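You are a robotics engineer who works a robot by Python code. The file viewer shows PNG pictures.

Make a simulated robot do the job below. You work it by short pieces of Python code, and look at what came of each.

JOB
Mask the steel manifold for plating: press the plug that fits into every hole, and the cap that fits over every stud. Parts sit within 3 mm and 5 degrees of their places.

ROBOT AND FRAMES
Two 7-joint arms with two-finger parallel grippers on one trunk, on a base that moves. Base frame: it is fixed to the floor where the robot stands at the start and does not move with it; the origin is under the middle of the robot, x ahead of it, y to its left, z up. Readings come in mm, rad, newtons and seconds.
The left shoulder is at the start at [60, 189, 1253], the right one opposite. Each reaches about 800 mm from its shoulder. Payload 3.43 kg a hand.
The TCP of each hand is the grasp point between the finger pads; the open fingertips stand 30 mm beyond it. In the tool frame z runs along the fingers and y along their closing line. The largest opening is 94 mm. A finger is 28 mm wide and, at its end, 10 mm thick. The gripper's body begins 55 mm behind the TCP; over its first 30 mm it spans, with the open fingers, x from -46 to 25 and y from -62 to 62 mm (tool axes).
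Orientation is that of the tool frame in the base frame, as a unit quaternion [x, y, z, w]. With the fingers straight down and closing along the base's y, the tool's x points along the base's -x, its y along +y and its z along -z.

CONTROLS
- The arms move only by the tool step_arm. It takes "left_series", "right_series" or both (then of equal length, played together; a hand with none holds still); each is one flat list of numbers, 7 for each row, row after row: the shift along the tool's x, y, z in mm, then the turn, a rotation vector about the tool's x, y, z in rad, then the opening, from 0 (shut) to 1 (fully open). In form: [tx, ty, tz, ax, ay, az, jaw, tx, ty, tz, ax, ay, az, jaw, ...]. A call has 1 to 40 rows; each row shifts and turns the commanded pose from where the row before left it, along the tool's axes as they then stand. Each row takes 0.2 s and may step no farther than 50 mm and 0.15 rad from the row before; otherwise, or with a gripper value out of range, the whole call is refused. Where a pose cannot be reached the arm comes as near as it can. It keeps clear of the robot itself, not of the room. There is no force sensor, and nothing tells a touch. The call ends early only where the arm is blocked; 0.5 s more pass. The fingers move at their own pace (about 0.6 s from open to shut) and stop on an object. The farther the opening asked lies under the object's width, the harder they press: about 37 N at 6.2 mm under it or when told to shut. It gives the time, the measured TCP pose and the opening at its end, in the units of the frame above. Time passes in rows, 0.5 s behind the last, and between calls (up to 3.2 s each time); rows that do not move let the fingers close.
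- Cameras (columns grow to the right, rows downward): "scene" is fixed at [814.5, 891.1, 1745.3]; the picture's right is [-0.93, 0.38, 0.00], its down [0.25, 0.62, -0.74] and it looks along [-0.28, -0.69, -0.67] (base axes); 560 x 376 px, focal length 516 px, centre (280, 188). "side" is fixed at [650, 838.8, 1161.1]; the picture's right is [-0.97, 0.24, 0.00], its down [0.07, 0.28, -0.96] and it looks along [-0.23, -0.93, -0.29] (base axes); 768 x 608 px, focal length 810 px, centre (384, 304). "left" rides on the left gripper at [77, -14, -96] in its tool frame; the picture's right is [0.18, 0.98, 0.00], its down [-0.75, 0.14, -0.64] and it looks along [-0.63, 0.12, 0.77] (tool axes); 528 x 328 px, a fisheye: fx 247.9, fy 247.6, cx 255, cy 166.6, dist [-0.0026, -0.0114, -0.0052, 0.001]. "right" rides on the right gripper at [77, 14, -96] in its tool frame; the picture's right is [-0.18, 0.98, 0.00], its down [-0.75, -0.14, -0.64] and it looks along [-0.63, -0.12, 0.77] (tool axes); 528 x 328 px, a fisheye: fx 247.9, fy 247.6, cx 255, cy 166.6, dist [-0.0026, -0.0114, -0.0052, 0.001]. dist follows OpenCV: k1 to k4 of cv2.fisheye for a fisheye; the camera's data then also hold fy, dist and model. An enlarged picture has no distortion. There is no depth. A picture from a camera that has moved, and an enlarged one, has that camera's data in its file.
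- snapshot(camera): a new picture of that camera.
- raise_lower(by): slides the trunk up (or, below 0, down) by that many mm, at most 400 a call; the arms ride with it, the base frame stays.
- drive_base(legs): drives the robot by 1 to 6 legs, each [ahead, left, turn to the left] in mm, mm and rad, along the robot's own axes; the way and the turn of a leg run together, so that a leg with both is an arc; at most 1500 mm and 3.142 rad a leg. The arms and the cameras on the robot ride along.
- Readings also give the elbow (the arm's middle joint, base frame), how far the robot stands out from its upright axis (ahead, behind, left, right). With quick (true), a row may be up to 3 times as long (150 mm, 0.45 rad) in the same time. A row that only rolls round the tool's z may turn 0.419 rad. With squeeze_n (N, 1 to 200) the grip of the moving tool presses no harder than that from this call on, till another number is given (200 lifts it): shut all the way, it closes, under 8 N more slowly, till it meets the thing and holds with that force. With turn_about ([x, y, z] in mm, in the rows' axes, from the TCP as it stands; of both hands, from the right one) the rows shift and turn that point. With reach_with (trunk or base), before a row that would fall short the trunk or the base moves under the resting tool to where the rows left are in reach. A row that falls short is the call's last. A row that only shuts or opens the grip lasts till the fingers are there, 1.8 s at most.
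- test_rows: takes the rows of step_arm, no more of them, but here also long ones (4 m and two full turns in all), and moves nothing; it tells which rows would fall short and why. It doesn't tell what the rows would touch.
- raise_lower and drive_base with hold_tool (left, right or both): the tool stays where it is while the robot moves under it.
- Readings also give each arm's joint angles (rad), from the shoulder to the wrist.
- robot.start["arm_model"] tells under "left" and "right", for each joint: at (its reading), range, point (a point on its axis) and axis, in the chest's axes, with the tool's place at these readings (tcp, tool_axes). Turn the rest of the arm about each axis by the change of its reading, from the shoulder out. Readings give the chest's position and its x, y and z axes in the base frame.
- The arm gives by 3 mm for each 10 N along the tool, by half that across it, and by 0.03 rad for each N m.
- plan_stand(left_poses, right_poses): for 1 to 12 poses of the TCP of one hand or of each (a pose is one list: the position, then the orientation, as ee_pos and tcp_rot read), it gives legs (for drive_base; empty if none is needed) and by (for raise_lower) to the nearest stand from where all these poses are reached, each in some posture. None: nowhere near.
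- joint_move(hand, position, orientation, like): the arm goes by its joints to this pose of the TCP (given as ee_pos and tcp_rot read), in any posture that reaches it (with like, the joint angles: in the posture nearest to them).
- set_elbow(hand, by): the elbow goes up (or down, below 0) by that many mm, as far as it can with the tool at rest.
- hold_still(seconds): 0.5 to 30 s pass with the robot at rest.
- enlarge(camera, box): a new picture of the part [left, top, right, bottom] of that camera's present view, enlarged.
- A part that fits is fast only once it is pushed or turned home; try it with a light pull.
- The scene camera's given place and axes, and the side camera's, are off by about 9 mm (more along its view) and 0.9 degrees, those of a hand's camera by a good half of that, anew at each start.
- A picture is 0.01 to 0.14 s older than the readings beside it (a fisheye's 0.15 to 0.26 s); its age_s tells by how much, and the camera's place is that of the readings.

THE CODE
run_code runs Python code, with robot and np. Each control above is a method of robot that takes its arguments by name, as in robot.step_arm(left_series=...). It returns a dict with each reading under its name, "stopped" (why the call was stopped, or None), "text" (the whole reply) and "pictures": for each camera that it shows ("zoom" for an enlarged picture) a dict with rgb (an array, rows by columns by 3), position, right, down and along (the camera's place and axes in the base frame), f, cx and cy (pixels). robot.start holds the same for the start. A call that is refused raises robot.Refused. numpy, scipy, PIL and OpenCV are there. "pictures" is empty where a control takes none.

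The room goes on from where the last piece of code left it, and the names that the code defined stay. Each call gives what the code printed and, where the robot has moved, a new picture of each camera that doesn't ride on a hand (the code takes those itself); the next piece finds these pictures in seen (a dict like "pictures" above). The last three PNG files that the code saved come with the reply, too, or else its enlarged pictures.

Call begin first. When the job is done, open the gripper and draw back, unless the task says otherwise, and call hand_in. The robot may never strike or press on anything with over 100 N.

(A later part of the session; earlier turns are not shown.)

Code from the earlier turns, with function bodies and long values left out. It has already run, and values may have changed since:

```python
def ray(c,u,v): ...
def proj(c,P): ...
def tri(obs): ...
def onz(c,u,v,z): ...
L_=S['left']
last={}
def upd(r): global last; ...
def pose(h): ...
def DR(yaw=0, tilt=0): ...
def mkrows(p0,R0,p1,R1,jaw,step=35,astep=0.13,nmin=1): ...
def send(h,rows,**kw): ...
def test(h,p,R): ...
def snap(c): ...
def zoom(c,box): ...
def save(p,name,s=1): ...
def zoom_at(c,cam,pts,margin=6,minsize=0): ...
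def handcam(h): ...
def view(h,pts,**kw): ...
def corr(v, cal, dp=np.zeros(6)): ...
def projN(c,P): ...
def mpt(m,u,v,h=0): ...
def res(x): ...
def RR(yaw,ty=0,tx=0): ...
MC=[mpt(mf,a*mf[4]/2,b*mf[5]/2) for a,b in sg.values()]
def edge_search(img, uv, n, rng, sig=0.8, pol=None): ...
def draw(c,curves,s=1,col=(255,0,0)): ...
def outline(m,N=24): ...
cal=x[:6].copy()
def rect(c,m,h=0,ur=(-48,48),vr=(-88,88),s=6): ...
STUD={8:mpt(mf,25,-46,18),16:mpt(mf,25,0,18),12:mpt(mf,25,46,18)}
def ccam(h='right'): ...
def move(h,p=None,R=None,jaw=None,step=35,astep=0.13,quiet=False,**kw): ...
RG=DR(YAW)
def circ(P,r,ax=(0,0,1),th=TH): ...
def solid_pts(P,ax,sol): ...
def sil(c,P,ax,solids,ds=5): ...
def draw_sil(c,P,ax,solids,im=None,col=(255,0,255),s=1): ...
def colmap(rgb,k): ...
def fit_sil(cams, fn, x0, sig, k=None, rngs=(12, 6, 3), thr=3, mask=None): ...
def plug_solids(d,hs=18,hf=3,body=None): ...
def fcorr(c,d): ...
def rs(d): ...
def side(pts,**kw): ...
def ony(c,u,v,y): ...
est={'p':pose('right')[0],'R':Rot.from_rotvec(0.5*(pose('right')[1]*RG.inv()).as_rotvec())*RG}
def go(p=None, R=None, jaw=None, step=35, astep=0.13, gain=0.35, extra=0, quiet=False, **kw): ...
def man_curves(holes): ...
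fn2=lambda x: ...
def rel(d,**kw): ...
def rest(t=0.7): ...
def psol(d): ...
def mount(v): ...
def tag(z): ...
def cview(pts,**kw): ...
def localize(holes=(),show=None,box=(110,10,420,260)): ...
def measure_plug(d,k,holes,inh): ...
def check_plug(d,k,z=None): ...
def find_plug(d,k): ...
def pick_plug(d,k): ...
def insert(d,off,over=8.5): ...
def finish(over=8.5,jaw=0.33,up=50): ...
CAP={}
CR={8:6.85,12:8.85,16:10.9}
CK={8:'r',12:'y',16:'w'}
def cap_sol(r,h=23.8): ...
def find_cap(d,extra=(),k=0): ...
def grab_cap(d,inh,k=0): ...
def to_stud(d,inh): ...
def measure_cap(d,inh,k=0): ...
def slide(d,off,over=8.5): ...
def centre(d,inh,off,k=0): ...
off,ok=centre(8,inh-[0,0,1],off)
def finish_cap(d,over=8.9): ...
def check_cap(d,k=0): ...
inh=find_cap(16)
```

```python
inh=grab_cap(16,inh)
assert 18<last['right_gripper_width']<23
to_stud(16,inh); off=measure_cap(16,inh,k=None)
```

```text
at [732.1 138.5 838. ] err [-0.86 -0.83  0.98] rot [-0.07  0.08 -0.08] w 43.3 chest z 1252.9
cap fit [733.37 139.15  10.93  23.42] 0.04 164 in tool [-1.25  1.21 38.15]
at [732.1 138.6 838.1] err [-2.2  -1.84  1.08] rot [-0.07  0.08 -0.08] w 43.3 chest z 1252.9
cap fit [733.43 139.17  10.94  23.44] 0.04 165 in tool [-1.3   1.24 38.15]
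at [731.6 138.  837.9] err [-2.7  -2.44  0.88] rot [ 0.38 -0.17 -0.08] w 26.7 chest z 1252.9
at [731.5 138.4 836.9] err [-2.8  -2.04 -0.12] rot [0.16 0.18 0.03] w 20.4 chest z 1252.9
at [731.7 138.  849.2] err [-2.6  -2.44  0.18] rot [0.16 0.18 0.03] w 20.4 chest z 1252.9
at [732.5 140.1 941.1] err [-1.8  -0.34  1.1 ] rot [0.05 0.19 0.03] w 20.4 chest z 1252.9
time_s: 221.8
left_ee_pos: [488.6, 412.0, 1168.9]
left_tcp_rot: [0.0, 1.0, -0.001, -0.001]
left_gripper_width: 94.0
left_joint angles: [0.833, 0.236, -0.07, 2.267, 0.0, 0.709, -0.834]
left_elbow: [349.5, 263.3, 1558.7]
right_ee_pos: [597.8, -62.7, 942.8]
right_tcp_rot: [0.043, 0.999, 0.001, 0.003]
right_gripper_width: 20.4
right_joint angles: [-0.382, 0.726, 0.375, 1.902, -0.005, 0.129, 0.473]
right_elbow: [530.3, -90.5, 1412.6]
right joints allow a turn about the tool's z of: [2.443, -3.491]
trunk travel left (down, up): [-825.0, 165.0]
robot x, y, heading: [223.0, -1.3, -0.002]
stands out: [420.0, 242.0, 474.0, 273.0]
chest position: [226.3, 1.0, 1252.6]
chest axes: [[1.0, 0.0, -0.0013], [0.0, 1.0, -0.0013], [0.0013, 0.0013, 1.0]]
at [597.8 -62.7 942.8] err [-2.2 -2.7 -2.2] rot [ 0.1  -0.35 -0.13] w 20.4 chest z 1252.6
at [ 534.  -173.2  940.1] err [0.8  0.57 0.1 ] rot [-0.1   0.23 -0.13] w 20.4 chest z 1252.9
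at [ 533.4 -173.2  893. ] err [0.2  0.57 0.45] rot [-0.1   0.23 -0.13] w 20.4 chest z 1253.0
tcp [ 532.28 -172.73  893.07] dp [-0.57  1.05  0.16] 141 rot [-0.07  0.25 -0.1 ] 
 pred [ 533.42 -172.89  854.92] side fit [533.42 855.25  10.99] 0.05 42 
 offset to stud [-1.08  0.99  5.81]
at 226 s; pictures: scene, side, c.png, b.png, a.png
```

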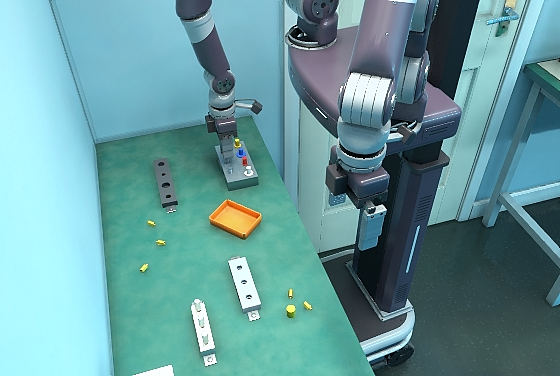

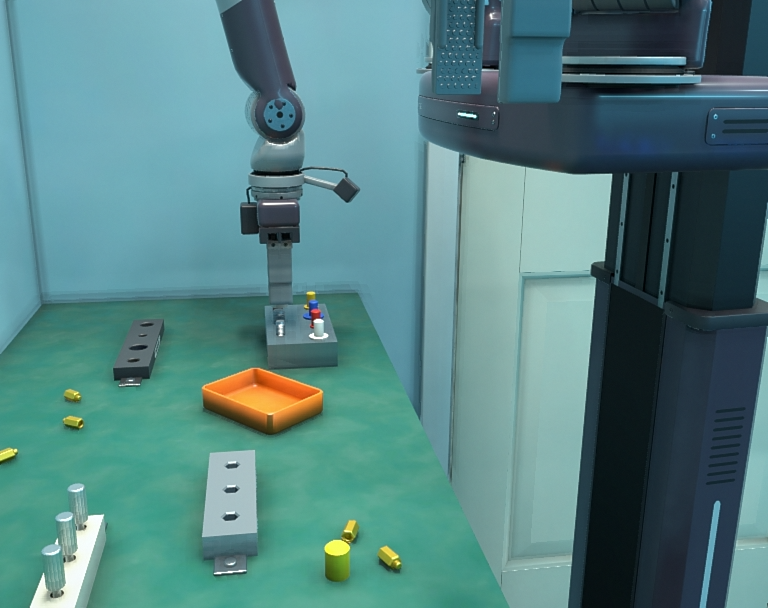

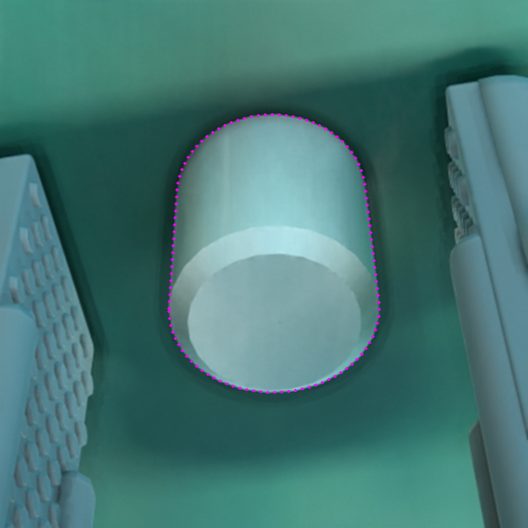

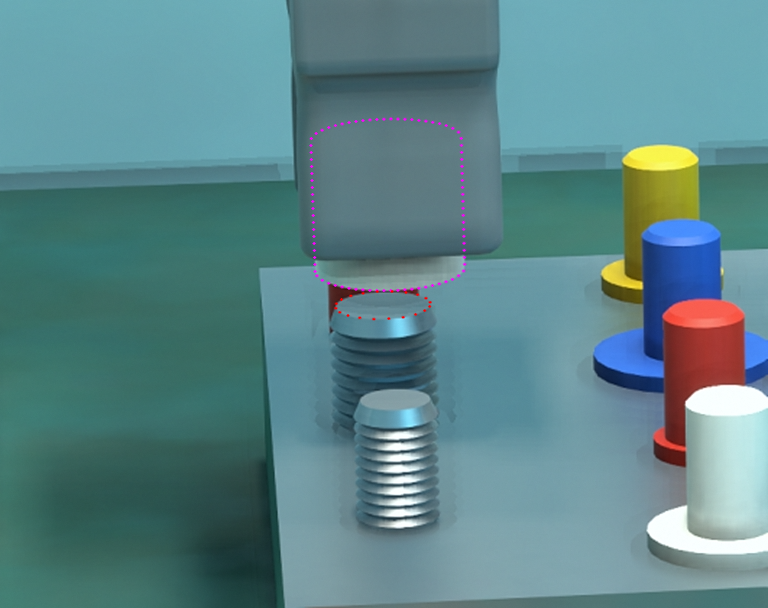

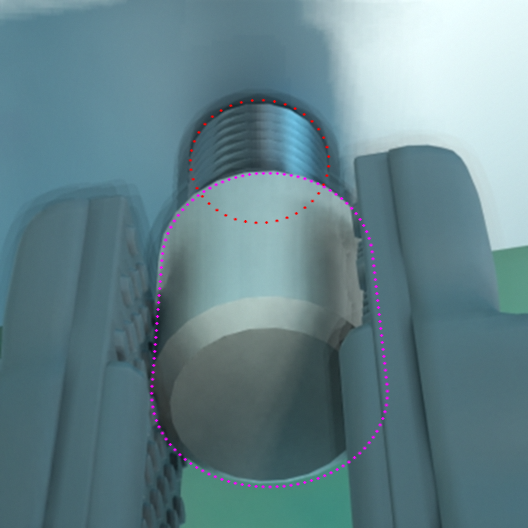

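```python
off,ok=centre(16,inh,off,k=None)
if ok: print(slide(16,off*[.5,.5,1]+[0,.1,0]))
```

```text
at [ 535.1 -174.1  890.9] err [0.96 0.11 1.51] rot [-0.07  0.15 -0.08] w 20.4 chest z 1252.9
tcp [ 533.91 -173.55  890.03] dp [-0.75  0.29  0.25] 141 rot [-0.12  0.26 -0.09] 
 pred [ 535.04 -173.74  851.87] side fit [534.84 852.16  10.73] 0.09 40 
 offset to stud [0.33 0.14 2.72]
at [ 534.4 -172.3  889.3] err [0.43 1.88 0.91] rot [-0.07  0.15 -0.08] w 20.4 chest z 1252.9
at [ 533.7 -175.4  879.5] err [-0.27 -1.22 -0.17] rot [-0.07  0.15 -0.08] w 20.4 chest z 1252.9
at [ 534.  -174.7  867.9] err [ 0.03 -0.52 -0.77] rot [-0.07  0.04 -0.08] w 20.4 chest z 1253.0
at [ 534.2 -174.4  868. ] err [ 0.23 -0.22  3.58] rot [-0.07  0.04 -0.08] w 20.4 chest z 1253.4
at [ 534.2 -174.3  868. ] err [ 0.23 -0.12  7.83] rot [-0.19 -0.07 -0.08] w 20.4 chest z 1254.5
True
at 234 s; pictures: scene, side, b.png, a.png, d.png
```

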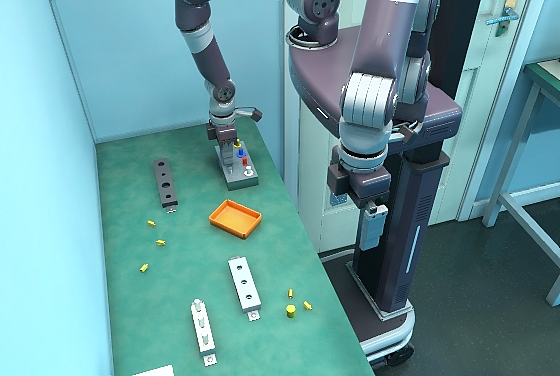

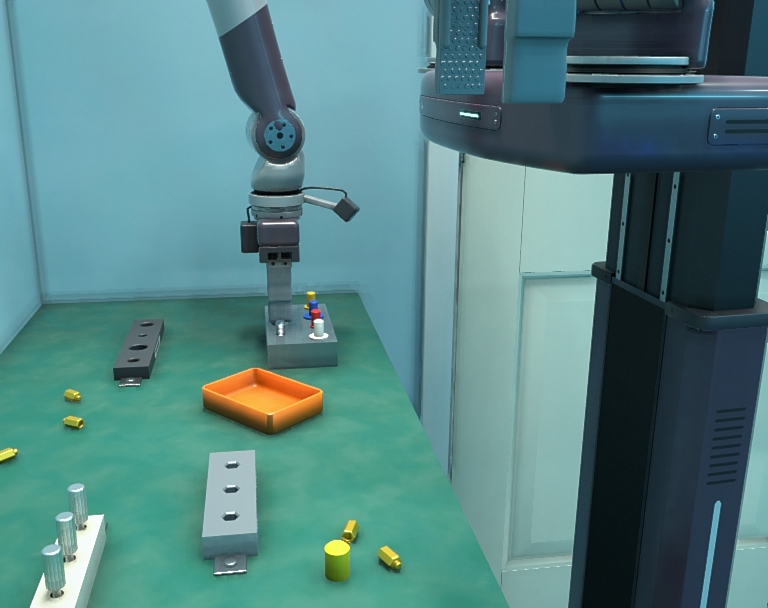

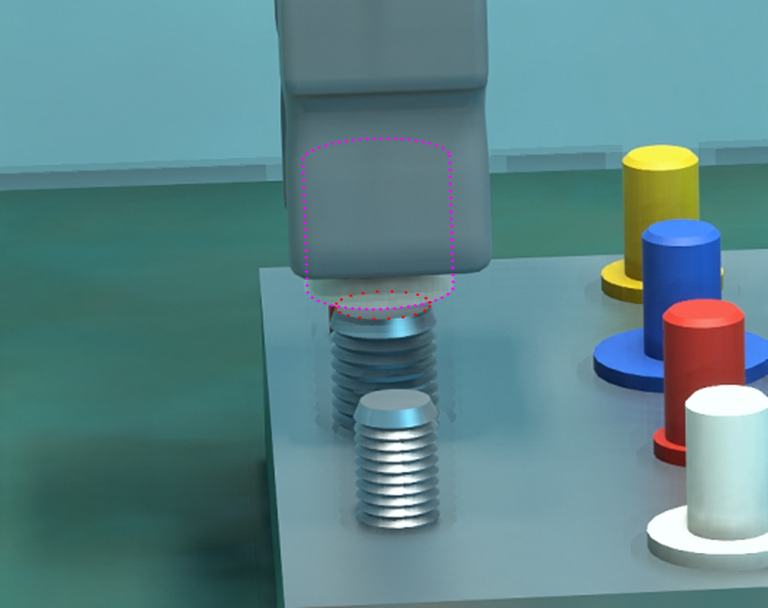

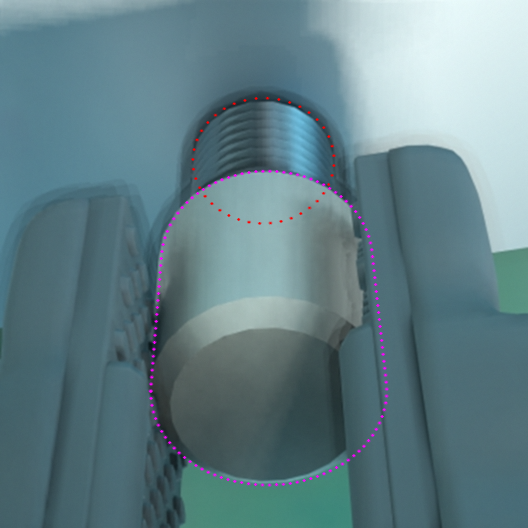

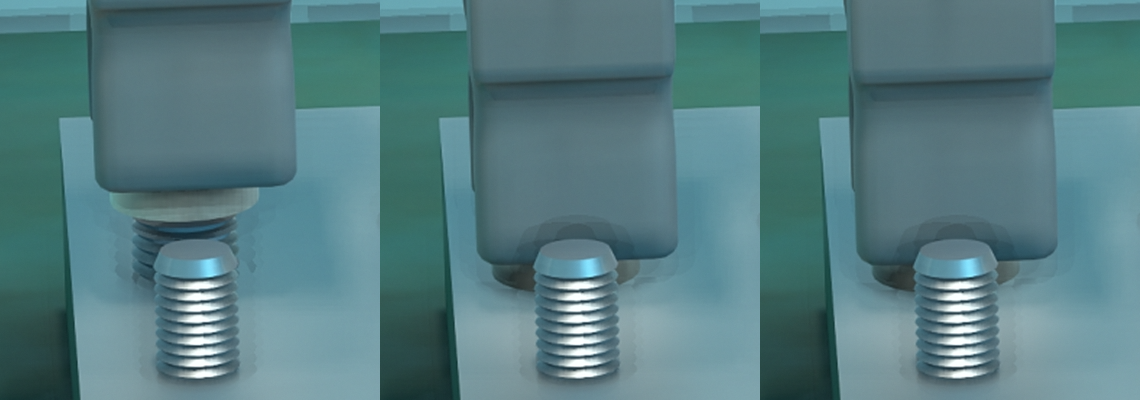

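```python
finish_cap(16,over=8.5); save(check_cap(16,k=None),'d')
q=list(RG.as_quat())
print(robot.plan_stand(right_poses=[[*(CAP[12]+[0,0,h]),*q] for h in(36,70,140,180)]+[[600,200,980,*q]])['text'])
print('left table leg foot',onz(L_,374,74,20),onz(L_,430,125,20))
```

```text
at [ 534.3 -174.4  868. ] err [ 0.33 -0.22 -1.87] rot [-0.07  0.04  0.03] w 20.4 chest z 1252.2
rise under light pull 0.0
at [ 534.2 -174.3  868. ] err [ 0.23 -0.12  7.33] rot [-0.08 -0.08 -0.08] w 20.4 chest z 1253.7
at [ 534.2 -174.4  868. ] err [ 0.23 -0.22 -0.17] rot [-0.08 -0.08 -0.08] w 20.4 chest z 1252.2
at [ 534.9 -173.8  868.5] err [0.93 0.38 0.33] rot [-0.08 -0.08  0.15] w 36.5 chest z 1252.4
at [ 533.2 -174.8  916.6] err [-0.77 -0.62 -1.57] rot [-0.08 -0.08  0.15] w 36.5 chest z 1252.4
cap 16 offset [ 0.02  0.03 -0.08] tilt deg [-0.18 -0.17] 0.27 283
legs: [[0.0, 150.0, 0.0]]
by: -100.0
left table leg foot [540.76 843.81  20.  ] [ 724.63 1415.82   20.  ]
at 241 s; pictures: scene, side, a.png, d.png
```

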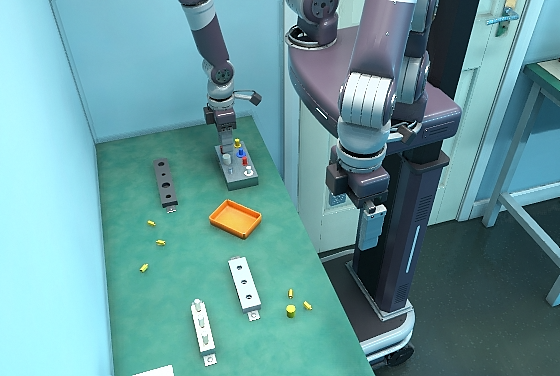

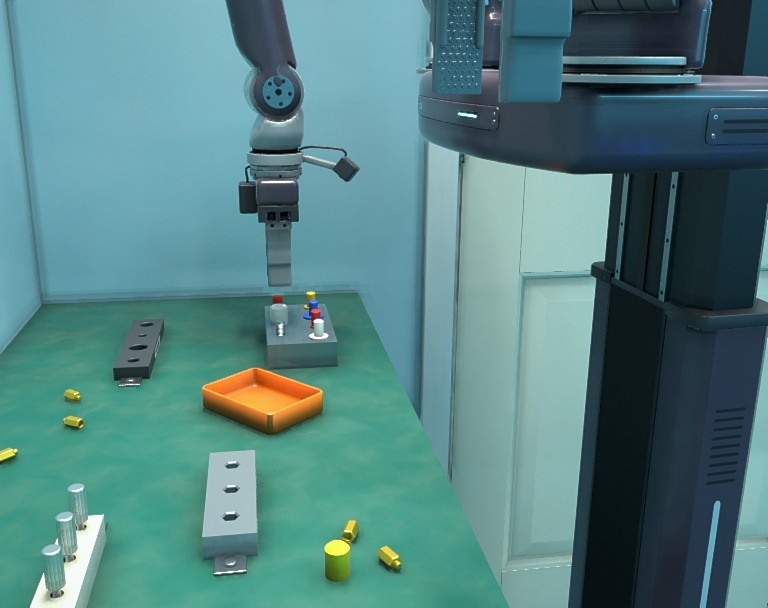

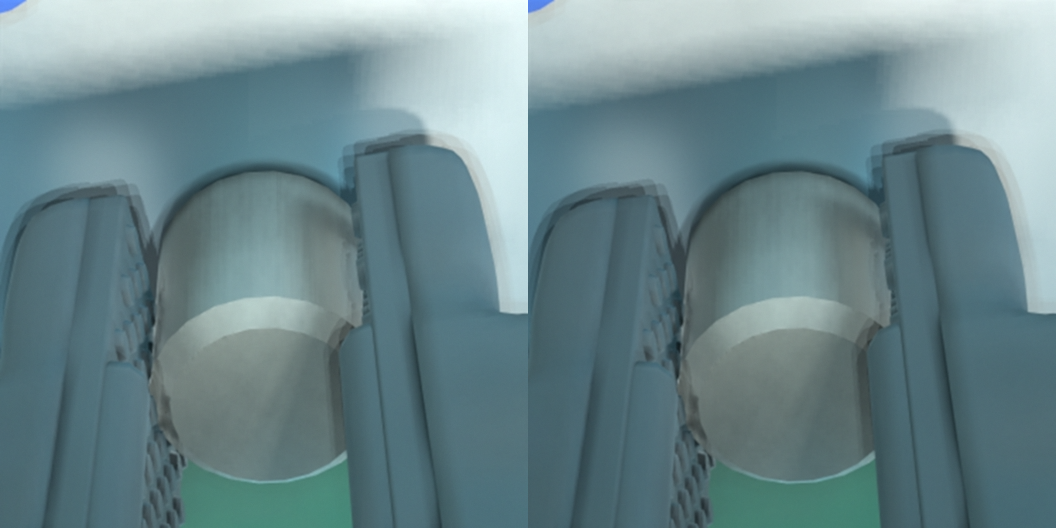

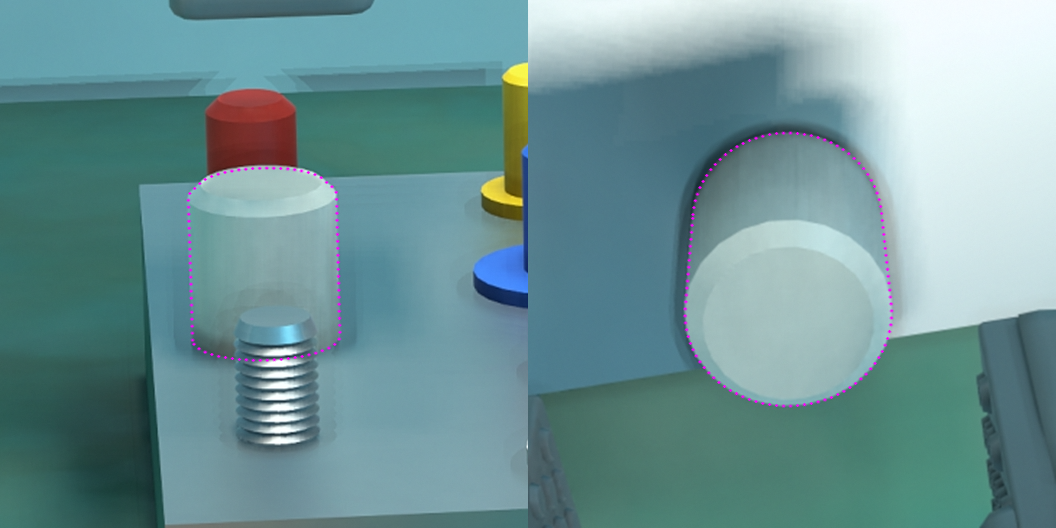

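```python
rel([0,0,40]); go([610,-100,990],RG,jaw=0.38)
r=upd(robot.drive_base(legs=[[0,220,0]])); print(r['text'])
rest()
est['p'],est['R']=pose('right')
for h in (140,36): print(test('right',CAP[12]+[0,0,h],RG))
```

```text
at [ 533.7 -174.4  958.3] err [-0.   -0.    0.68] rot [-0.06 -0.16  0.09] w 36.5 chest z 1252.4
at [608.7 -97.8 990.8] err [-1.3  2.2  0.8] rot [-0.11  0.12  0.1 ] w 36.5 chest z 1252.4
time_s: 245.3
left_ee_pos: [488.9, 631.2, 1168.0]
left_tcp_rot: [0.0, 1.0, -0.002, -0.001]
left_gripper_width: 94.0
left_joint angles: [0.833, 0.234, -0.063, 2.264, 0.0, 0.709, -0.834]
left_elbow: [349.0, 479.9, 1558.3]
right_ee_pos: [611.0, 120.0, 990.3]
right_tcp_rot: [0.041, 0.999, -0.001, 0.0]
right_gripper_width: 36.5
right_joint angles: [-0.267, 0.632, 0.281, 1.998, 0.005, 0.229, 0.344]
right_elbow: [516.3, 89.8, 1449.3]
trunk travel left (down, up): [-826.0, 164.0]
robot x, y, heading: [222.5, 218.7, 0.002]
stands out: [432.0, 243.0, 475.0, 267.0]
chest position: [226.6, 221.8, 1252.5]
chest axes: [[1.0, 0.0, -0.0012], [0.0, 1.0, -0.0021], [0.0012, 0.0021, 1.0]]
every row is in reach
every row is in reach
at 246 s; pictures: scene, side
```

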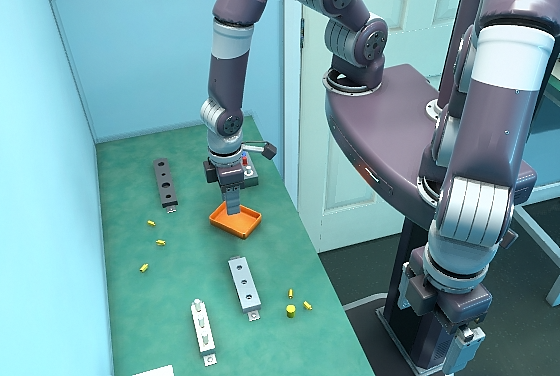

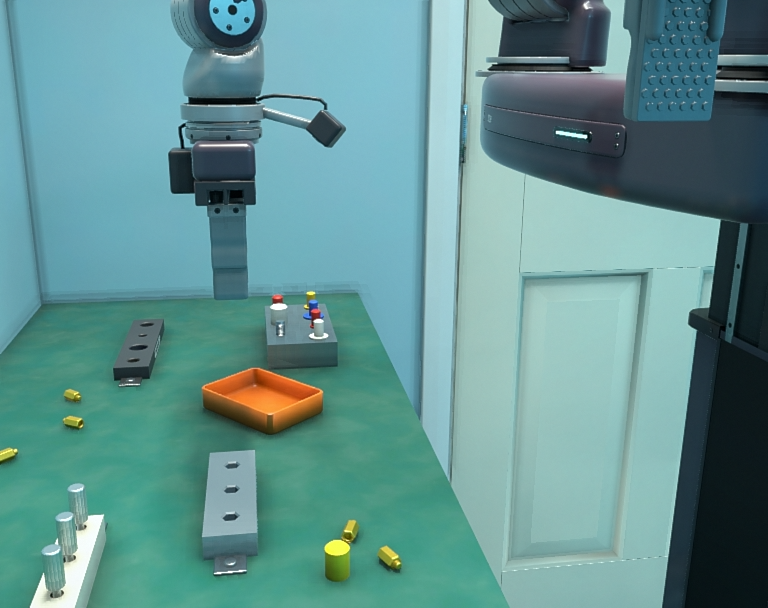

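```python
go([590,250,950],RG,jaw=0.38)
go([*CAP[12][:2],905],RG); rest()
inh=find_cap(12)
w=cview([CAP[12]+[a,b,0] for a in(-70,50) for b in(-70,60)])
p,R=w['tcp']
foot=[np.array([CAP[12]+RG.apply([a,s*b,0])+[0,0,8] for a in np.linspace(-14,14,10) for b in(18,28)]) for s in(-1,1)]
save(draw(w,foot,s=1.5),'a')
```

```text
at [588.6 250.3 950.6] err [-1.4  0.3  0.6] rot [-0.23  0.01  0.1 ] w 36.5 chest z 1253.2
at [551.8 325.3 904.9] err [-2.65 -0.8  -0.1 ] rot [-0.11  0.    0.1 ] w 36.5 chest z 1253.2
cap fit [553.79 325.03   8.89  23.55] 0.05 98 in tool [ -0.88  -0.32 105.61]
at 249 s; pictures: scene, side, c.png, a.png
```

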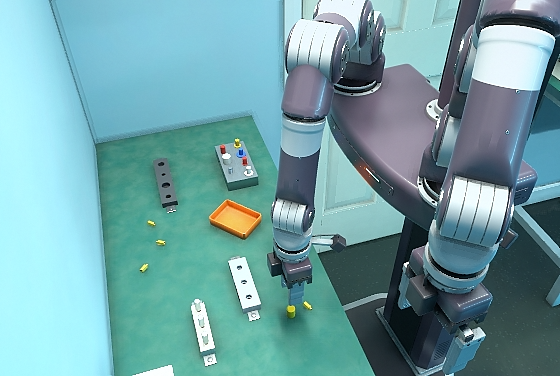

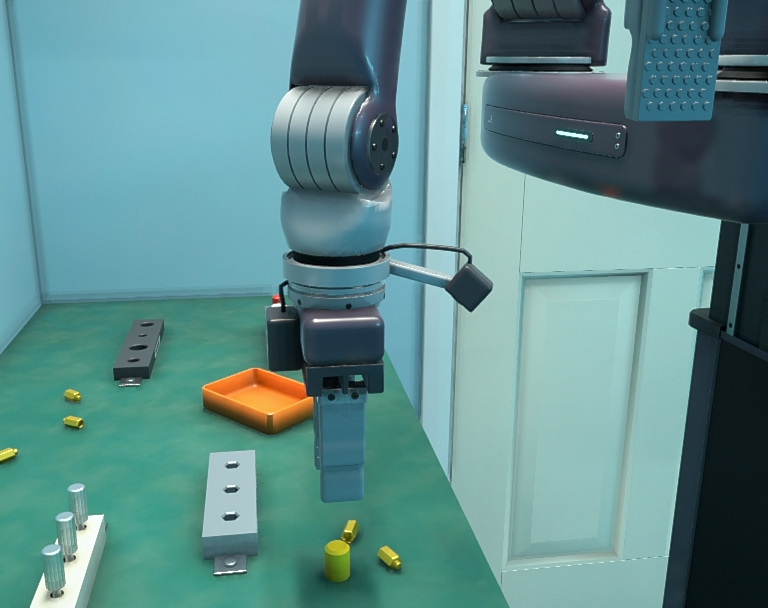

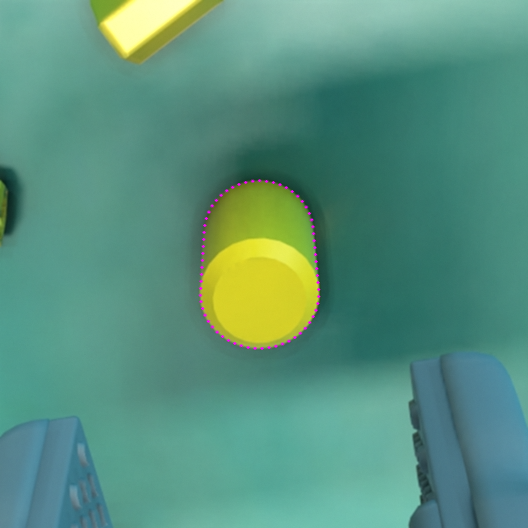

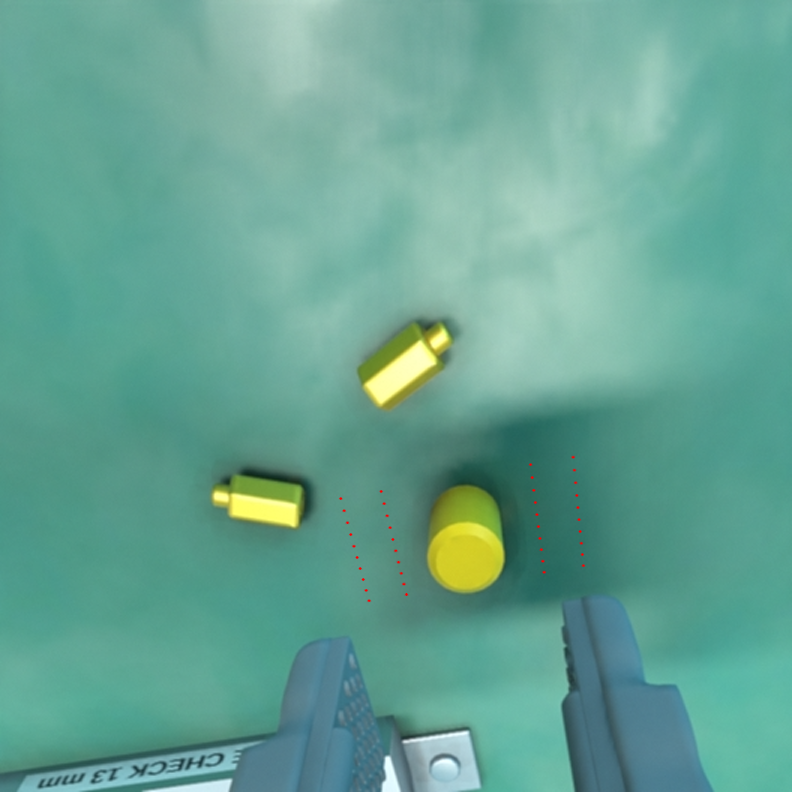

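```python
go([*CAP[12][:2],865],RG,step=20); rest()
inh=find_cap(12)
assert np.abs(inh[:2]).max()<4
inh=grab_cap(12,inh)
p,R=pose('right')
save(side([p+[0,0,-35]],minsize=90),'b'); save(cview([p+[0,0,-28]],minsize=80),'a')
```

```text
at [554.9 326.5 865.9] err [1.11 1.47 0.9 ] rot [-0.11  0.    0.1 ] w 36.5 chest z 1253.2
cap fit [554.25 326.04   8.91  23.46] 0.04 121 in tool [ 0.15 -0.25 66.62]
at [555.2 325.6 838.2] err [1.2  0.31 1.51] rot [-0.07  0.    0.06] w 36.5 chest z 1253.2
cap fit [554.04 325.91   8.8   23.52] 0.17 144 in tool [ 1.19  0.44 37.19]
at [553.5 326.2 838.5] err [0.65 0.38 1.81] rot [-0.07  0.    0.06] w 36.5 chest z 1253.2
cap fit [554.38 325.95   8.86  23.6 ] 0.15 143 in tool [-0.88 -0.19 38.31]
at [553.1 326.5 838.7] err [0.25 0.68 2.01] rot [0.04 0.11 0.06] w 22.3 chest z 1253.2
at [554.5 327.4 837.9] err [1.65 1.58 1.21] rot [0.16 0.11 0.18] w 16.3 chest z 1253.2
at [553.4 326.5 850. ] err [0.55 0.68 1.31] rot [0.16 0.11 0.18] w 16.3 chest z 1253.2
at [552.3 326.1 940.8] err [-0.55  0.28  0.8 ] rot [0.04 0.11 0.18] w 16.3 chest z 1253.9
at 260 s; pictures: scene, side, c.png, b.png, a.png
```

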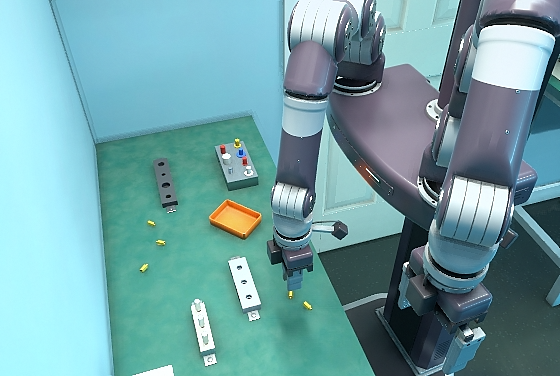

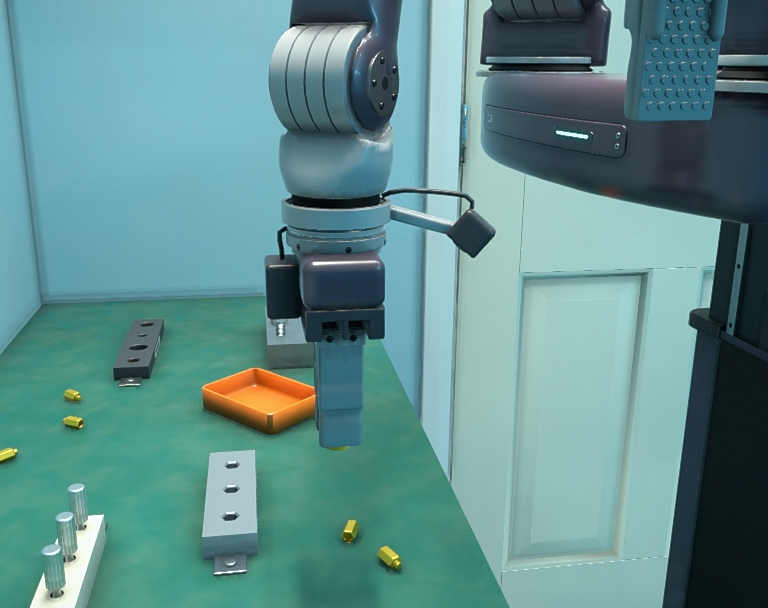

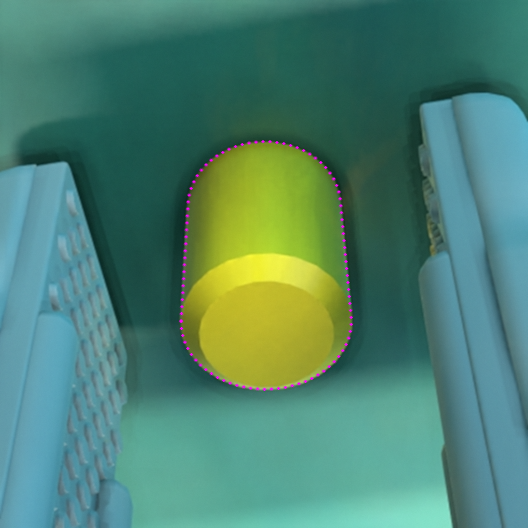

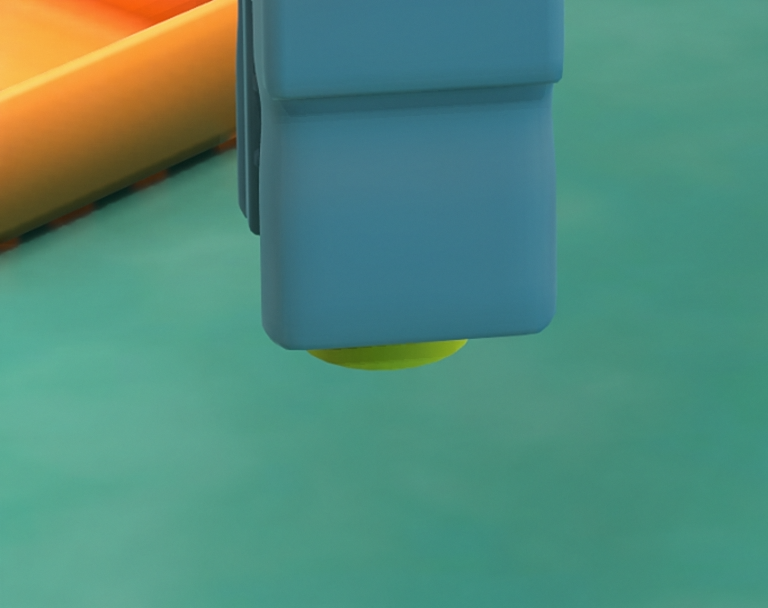

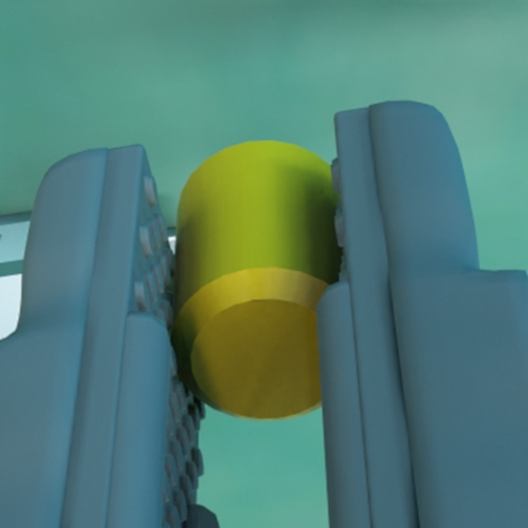

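```python
go([590,230,945],RG)
t=test('right',STUD[12]+[0,0,12],RG); print(t)
assert 'every row' in t
to_stud(12,inh); off=measure_cap(12,inh)
```

```text
at [591.8 229.6 944.8] err [ 1.8 -0.4 -0.2] rot [0.   0.11 0.21] w 16.3 chest z 1253.9
every row is in reach
at [599.  -61.2 944.7] err [-1.  -1.2 -0.3] rot [ 0.21 -0.35 -0.36] w 16.3 chest z 1253.6
at [ 536.5 -126.8  938.5] err [-0.95  1.17 -1.5 ] rot [ 0.11 -0.   -0.13] w 16.3 chest z 1254.5
at [ 538.4 -127.9  893.1] err [0.95 0.07 0.39] rot [ 0.    0.   -0.13] w 16.3 chest z 1254.0
tcp [ 537.08 -127.17  894.43] dp [ 0.25 -0.91  1.89] 129 rot [-0.08  0.04 -0.21] 
 pred [ 537.93 -127.3   856.12] side fit [537.73 854.5    8.79] 0.05 36 
 offset to stud [-0.6   0.74  5.06]
at 267 s; pictures: scene, side, b.png, a.png
```

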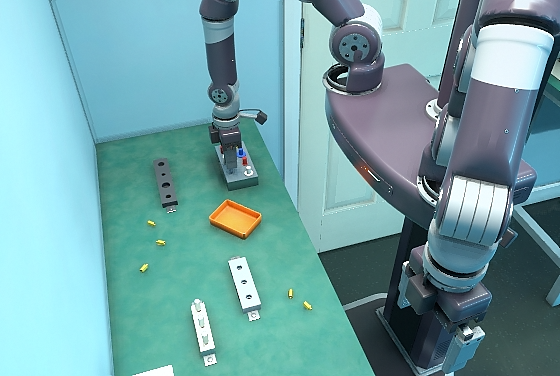

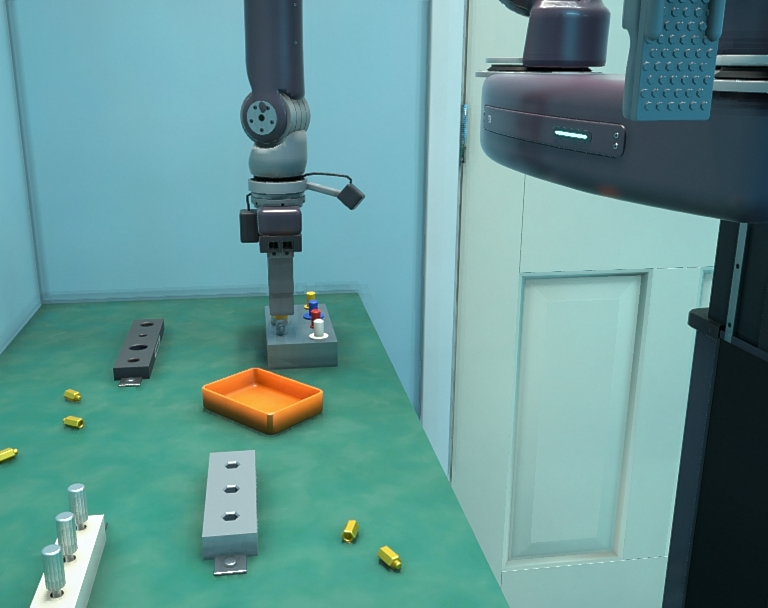

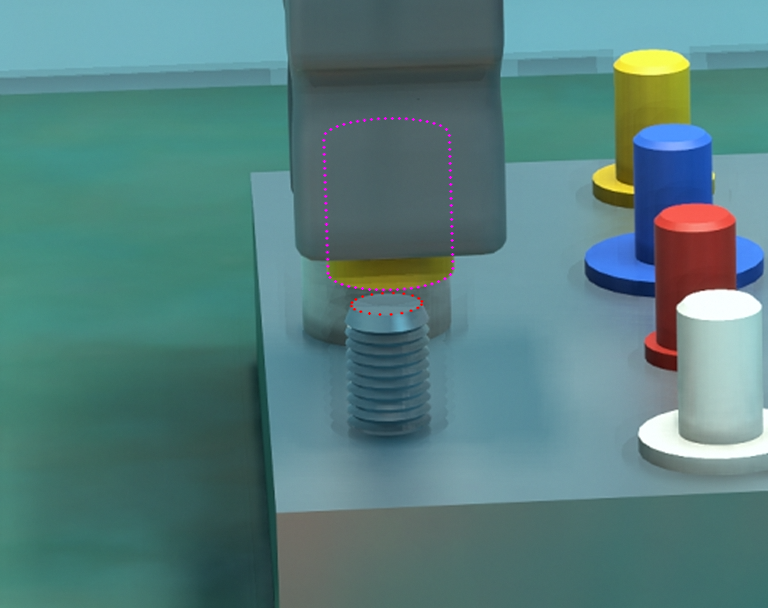

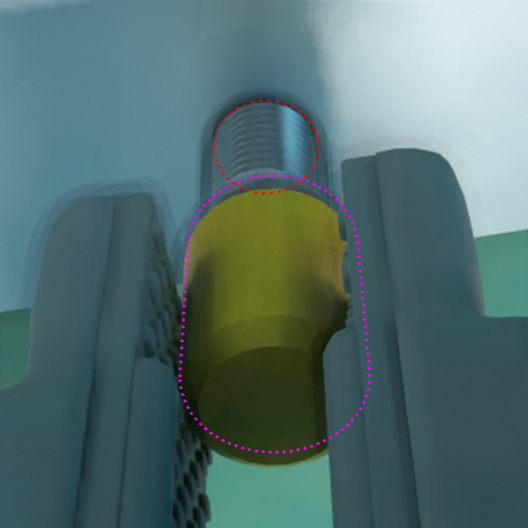

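```python
off,ok=centre(12,inh,off); print(ok)
c,dp,n=localize(box=(90,0,440,270),show='c')
```

```text
at [ 538.5 -127.4  887.9] err [ 0.24  0.98 -2.39] rot [ 0.    0.   -0.08] w 16.3 chest z 1253.1
tcp [ 537.3  -127.92  890.43] dp [-0.18  0.38 -0.51] 129 rot [ 0.06  0.01 -0.22] 
 pred [ 538.18 -127.95  852.13] side fit [538.57 852.72   8.82] 0.01 36 
 offset to stud [0.24 0.09 3.29]
True
at 268 s; pictures: scene, side, b.png, a.png, c.png
```

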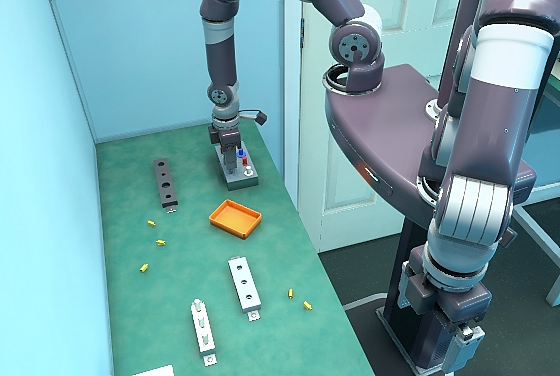

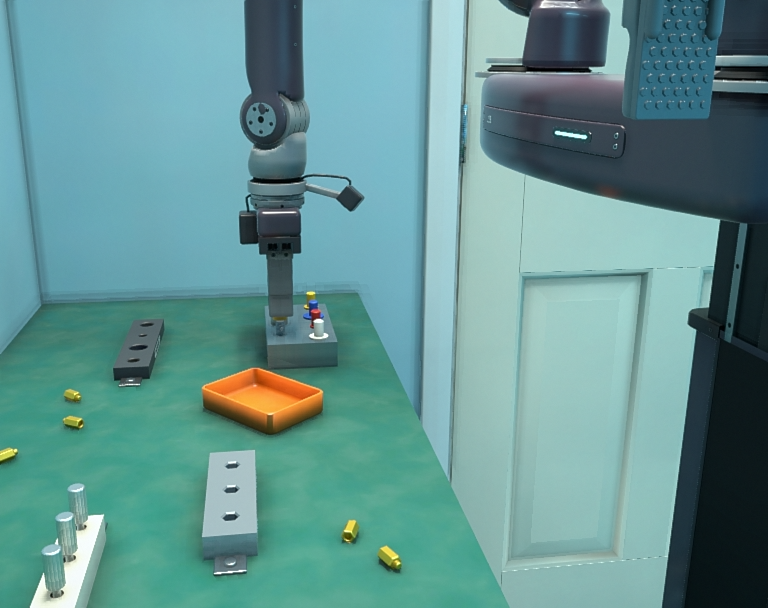

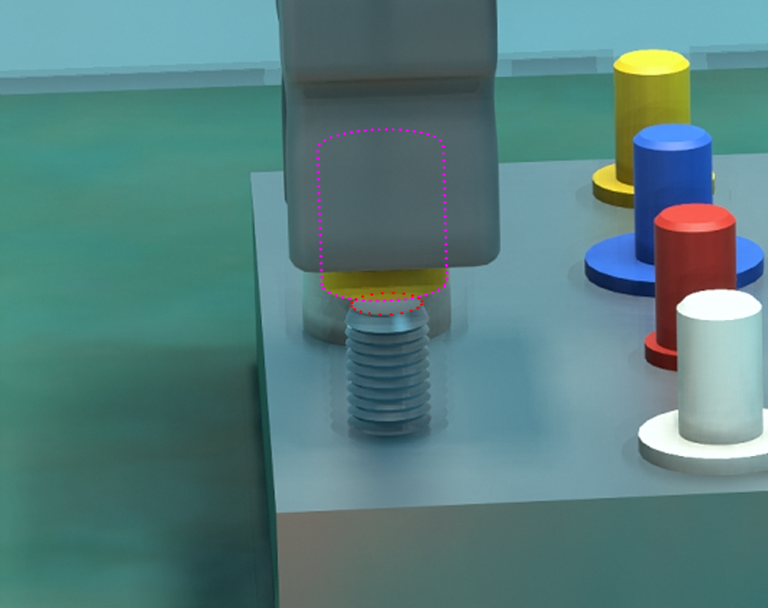

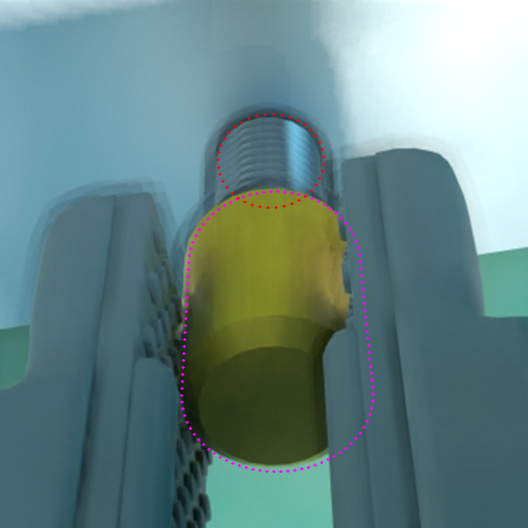

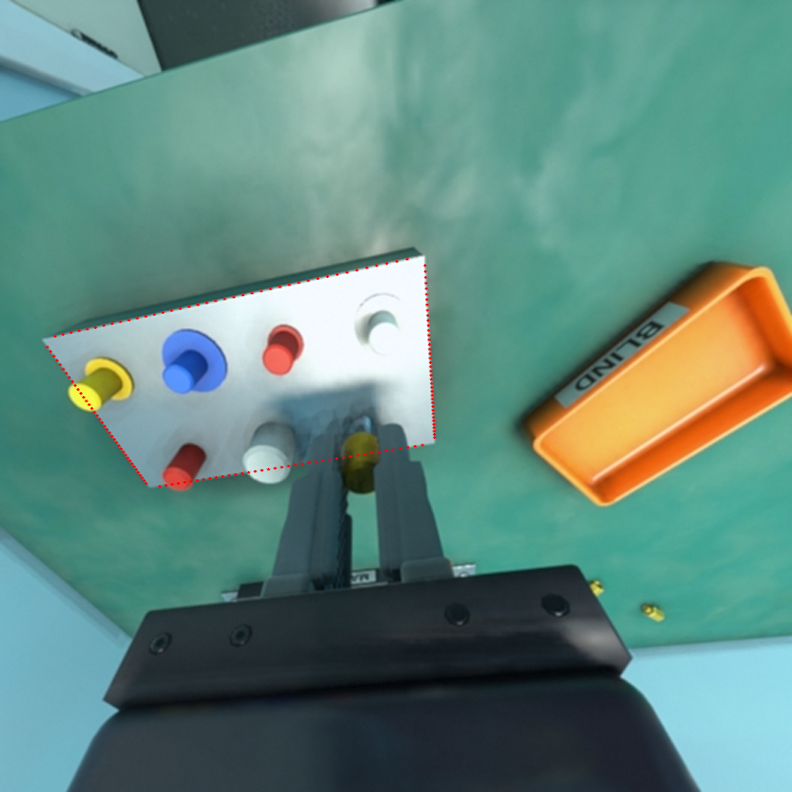

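```python
print(slide(12,np.array([0.35,0.05,3.0])))
print('expected seat z',890.4-21.1)
```

```text
at [ 537.9 -127.7  888.9] err [-0.01  0.53 -0.39] rot [ 0.    0.   -0.08] w 16.3 chest z 1252.9
at [ 538.6 -127.3  880.1] err [ 0.69  0.93 -0.19] rot [ 0.    0.   -0.08] w 16.3 chest z 1252.9
at [ 536.9 -127.5  870.4] err [-1.01  0.73  1.11] rot [ 0.    0.   -0.08] w 16.3 chest z 1252.9
at [ 538.1 -128.3  869.5] err [ 0.19 -0.07  4.46] rot [-0.   -0.11 -0.2 ] w 16.3 chest z 1253.0
at [ 538.1 -128.3  869.4] err [ 0.19 -0.07  8.61] rot [-0.01 -0.23 -0.2 ] w 16.3 chest z 1253.8
True
expected seat z 869.3
at 275 s; pictures: scene, side, d.png
```

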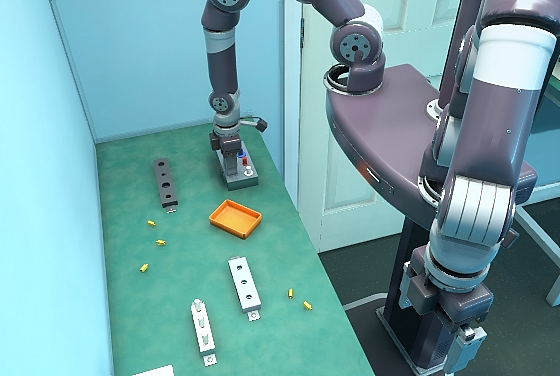

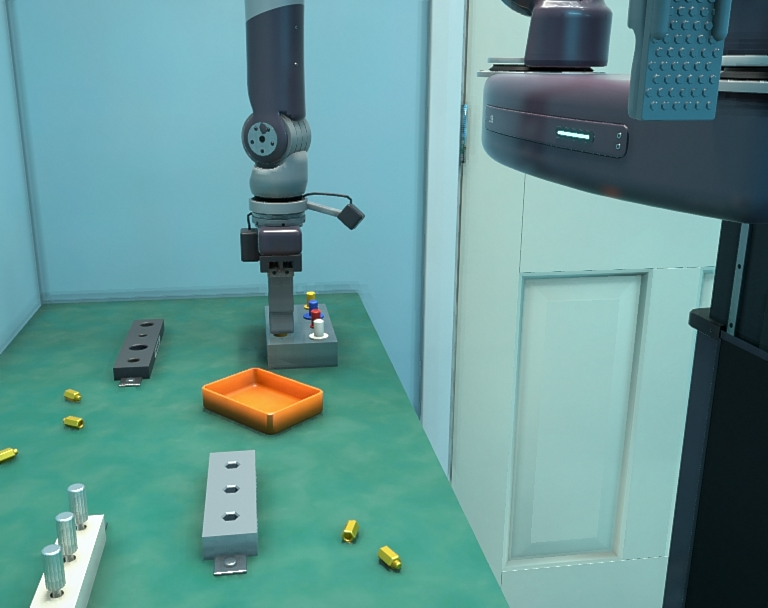

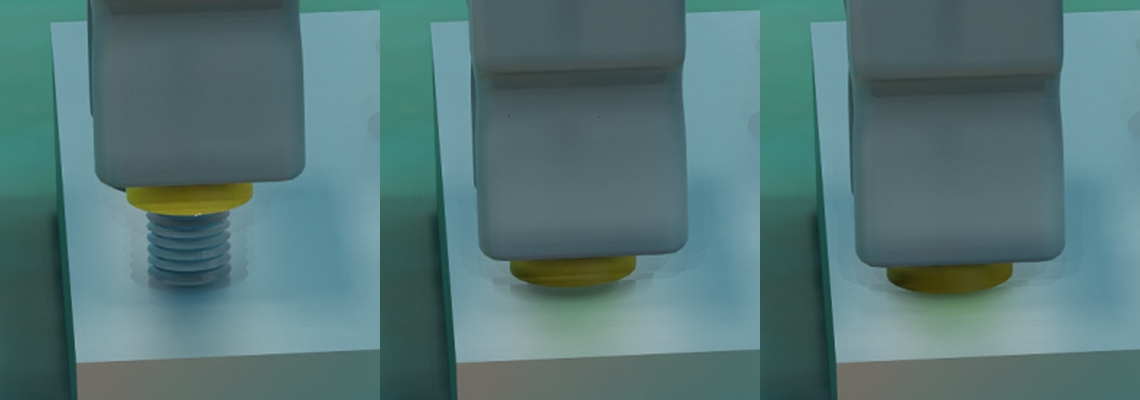

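```python
finish_cap(12,over=8.6); save(check_cap(12),'d')
rel([0,0,30]); go(jaw=1.0,extra=2)
print(test('right',[520,-215,950],DR(80)))
go([520,-215,950],DR(80),astep=0.14); rest()
a=cview([P+[0,0,h] for P in MC for h in(-32,20)],margin=8)
go([530,-170,950],RG,astep=0.14); rest()
b=cview([P+[0,0,h] for P in MC for h in(-32,20)],margin=8)
save(np.hstack([a['rgb'],b['rgb']]),'a',1.4)
```

```text
at [ 538.2 -128.4  869.4] err [ 0.29 -0.17 -1.19] rot [ 0.11 -0.12 -0.2 ] w 16.3 chest z 1252.1
rise under light pull 0.0
at [ 538.1 -128.3  869.4] err [ 0.19 -0.07  8.01] rot [-0.13 -0.34 -0.08] w 16.3 chest z 1252.8
at [ 538.2 -128.4  869.4] err [ 0.29 -0.17  0.51] rot [-0.12 -0.11 -0.2 ] w 16.3 chest z 1252.8
at [ 538.1 -128.   869.8] err [0.19 0.23 0.91] rot [-0.12 -0.11 -0.2 ] w 31.8 chest z 1253.1
at [ 536.4 -128.   920.1] err [-1.51  0.23  1.21] rot [-0.23 -0.1  -0.2 ] w 31.8 chest z 1253.7
cap 12 offset [-0.16 -0.18 -0.15] tilt deg [ 0.29 -0.06] 0.3 255
at [ 537.2 -129.5  949.8] err [-0.18 -1.35  0.49] rot [-0.15 -0.07 -0.13] w 31.8 chest z 1253.7
at [ 537.5 -128.1  950. ] err [0.18 0.52 0.52] rot [-0.09  0.07 -0.08] w 93.9 chest z 1253.7
every row is in reach
at [ 518.4 -214.4  949.6] err [-1.6  0.6 -0.4] rot [0.42 0.21 0.34] w 93.9 chest z 1253.5
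at [ 530.9 -169.9  949.4] err [ 0.9  0.1 -0.6] rot [ 0.11 -0.12 -0.13] w 93.9 chest z 1253.5
at 290 s; pictures: scene, side, d.png, a.png
```

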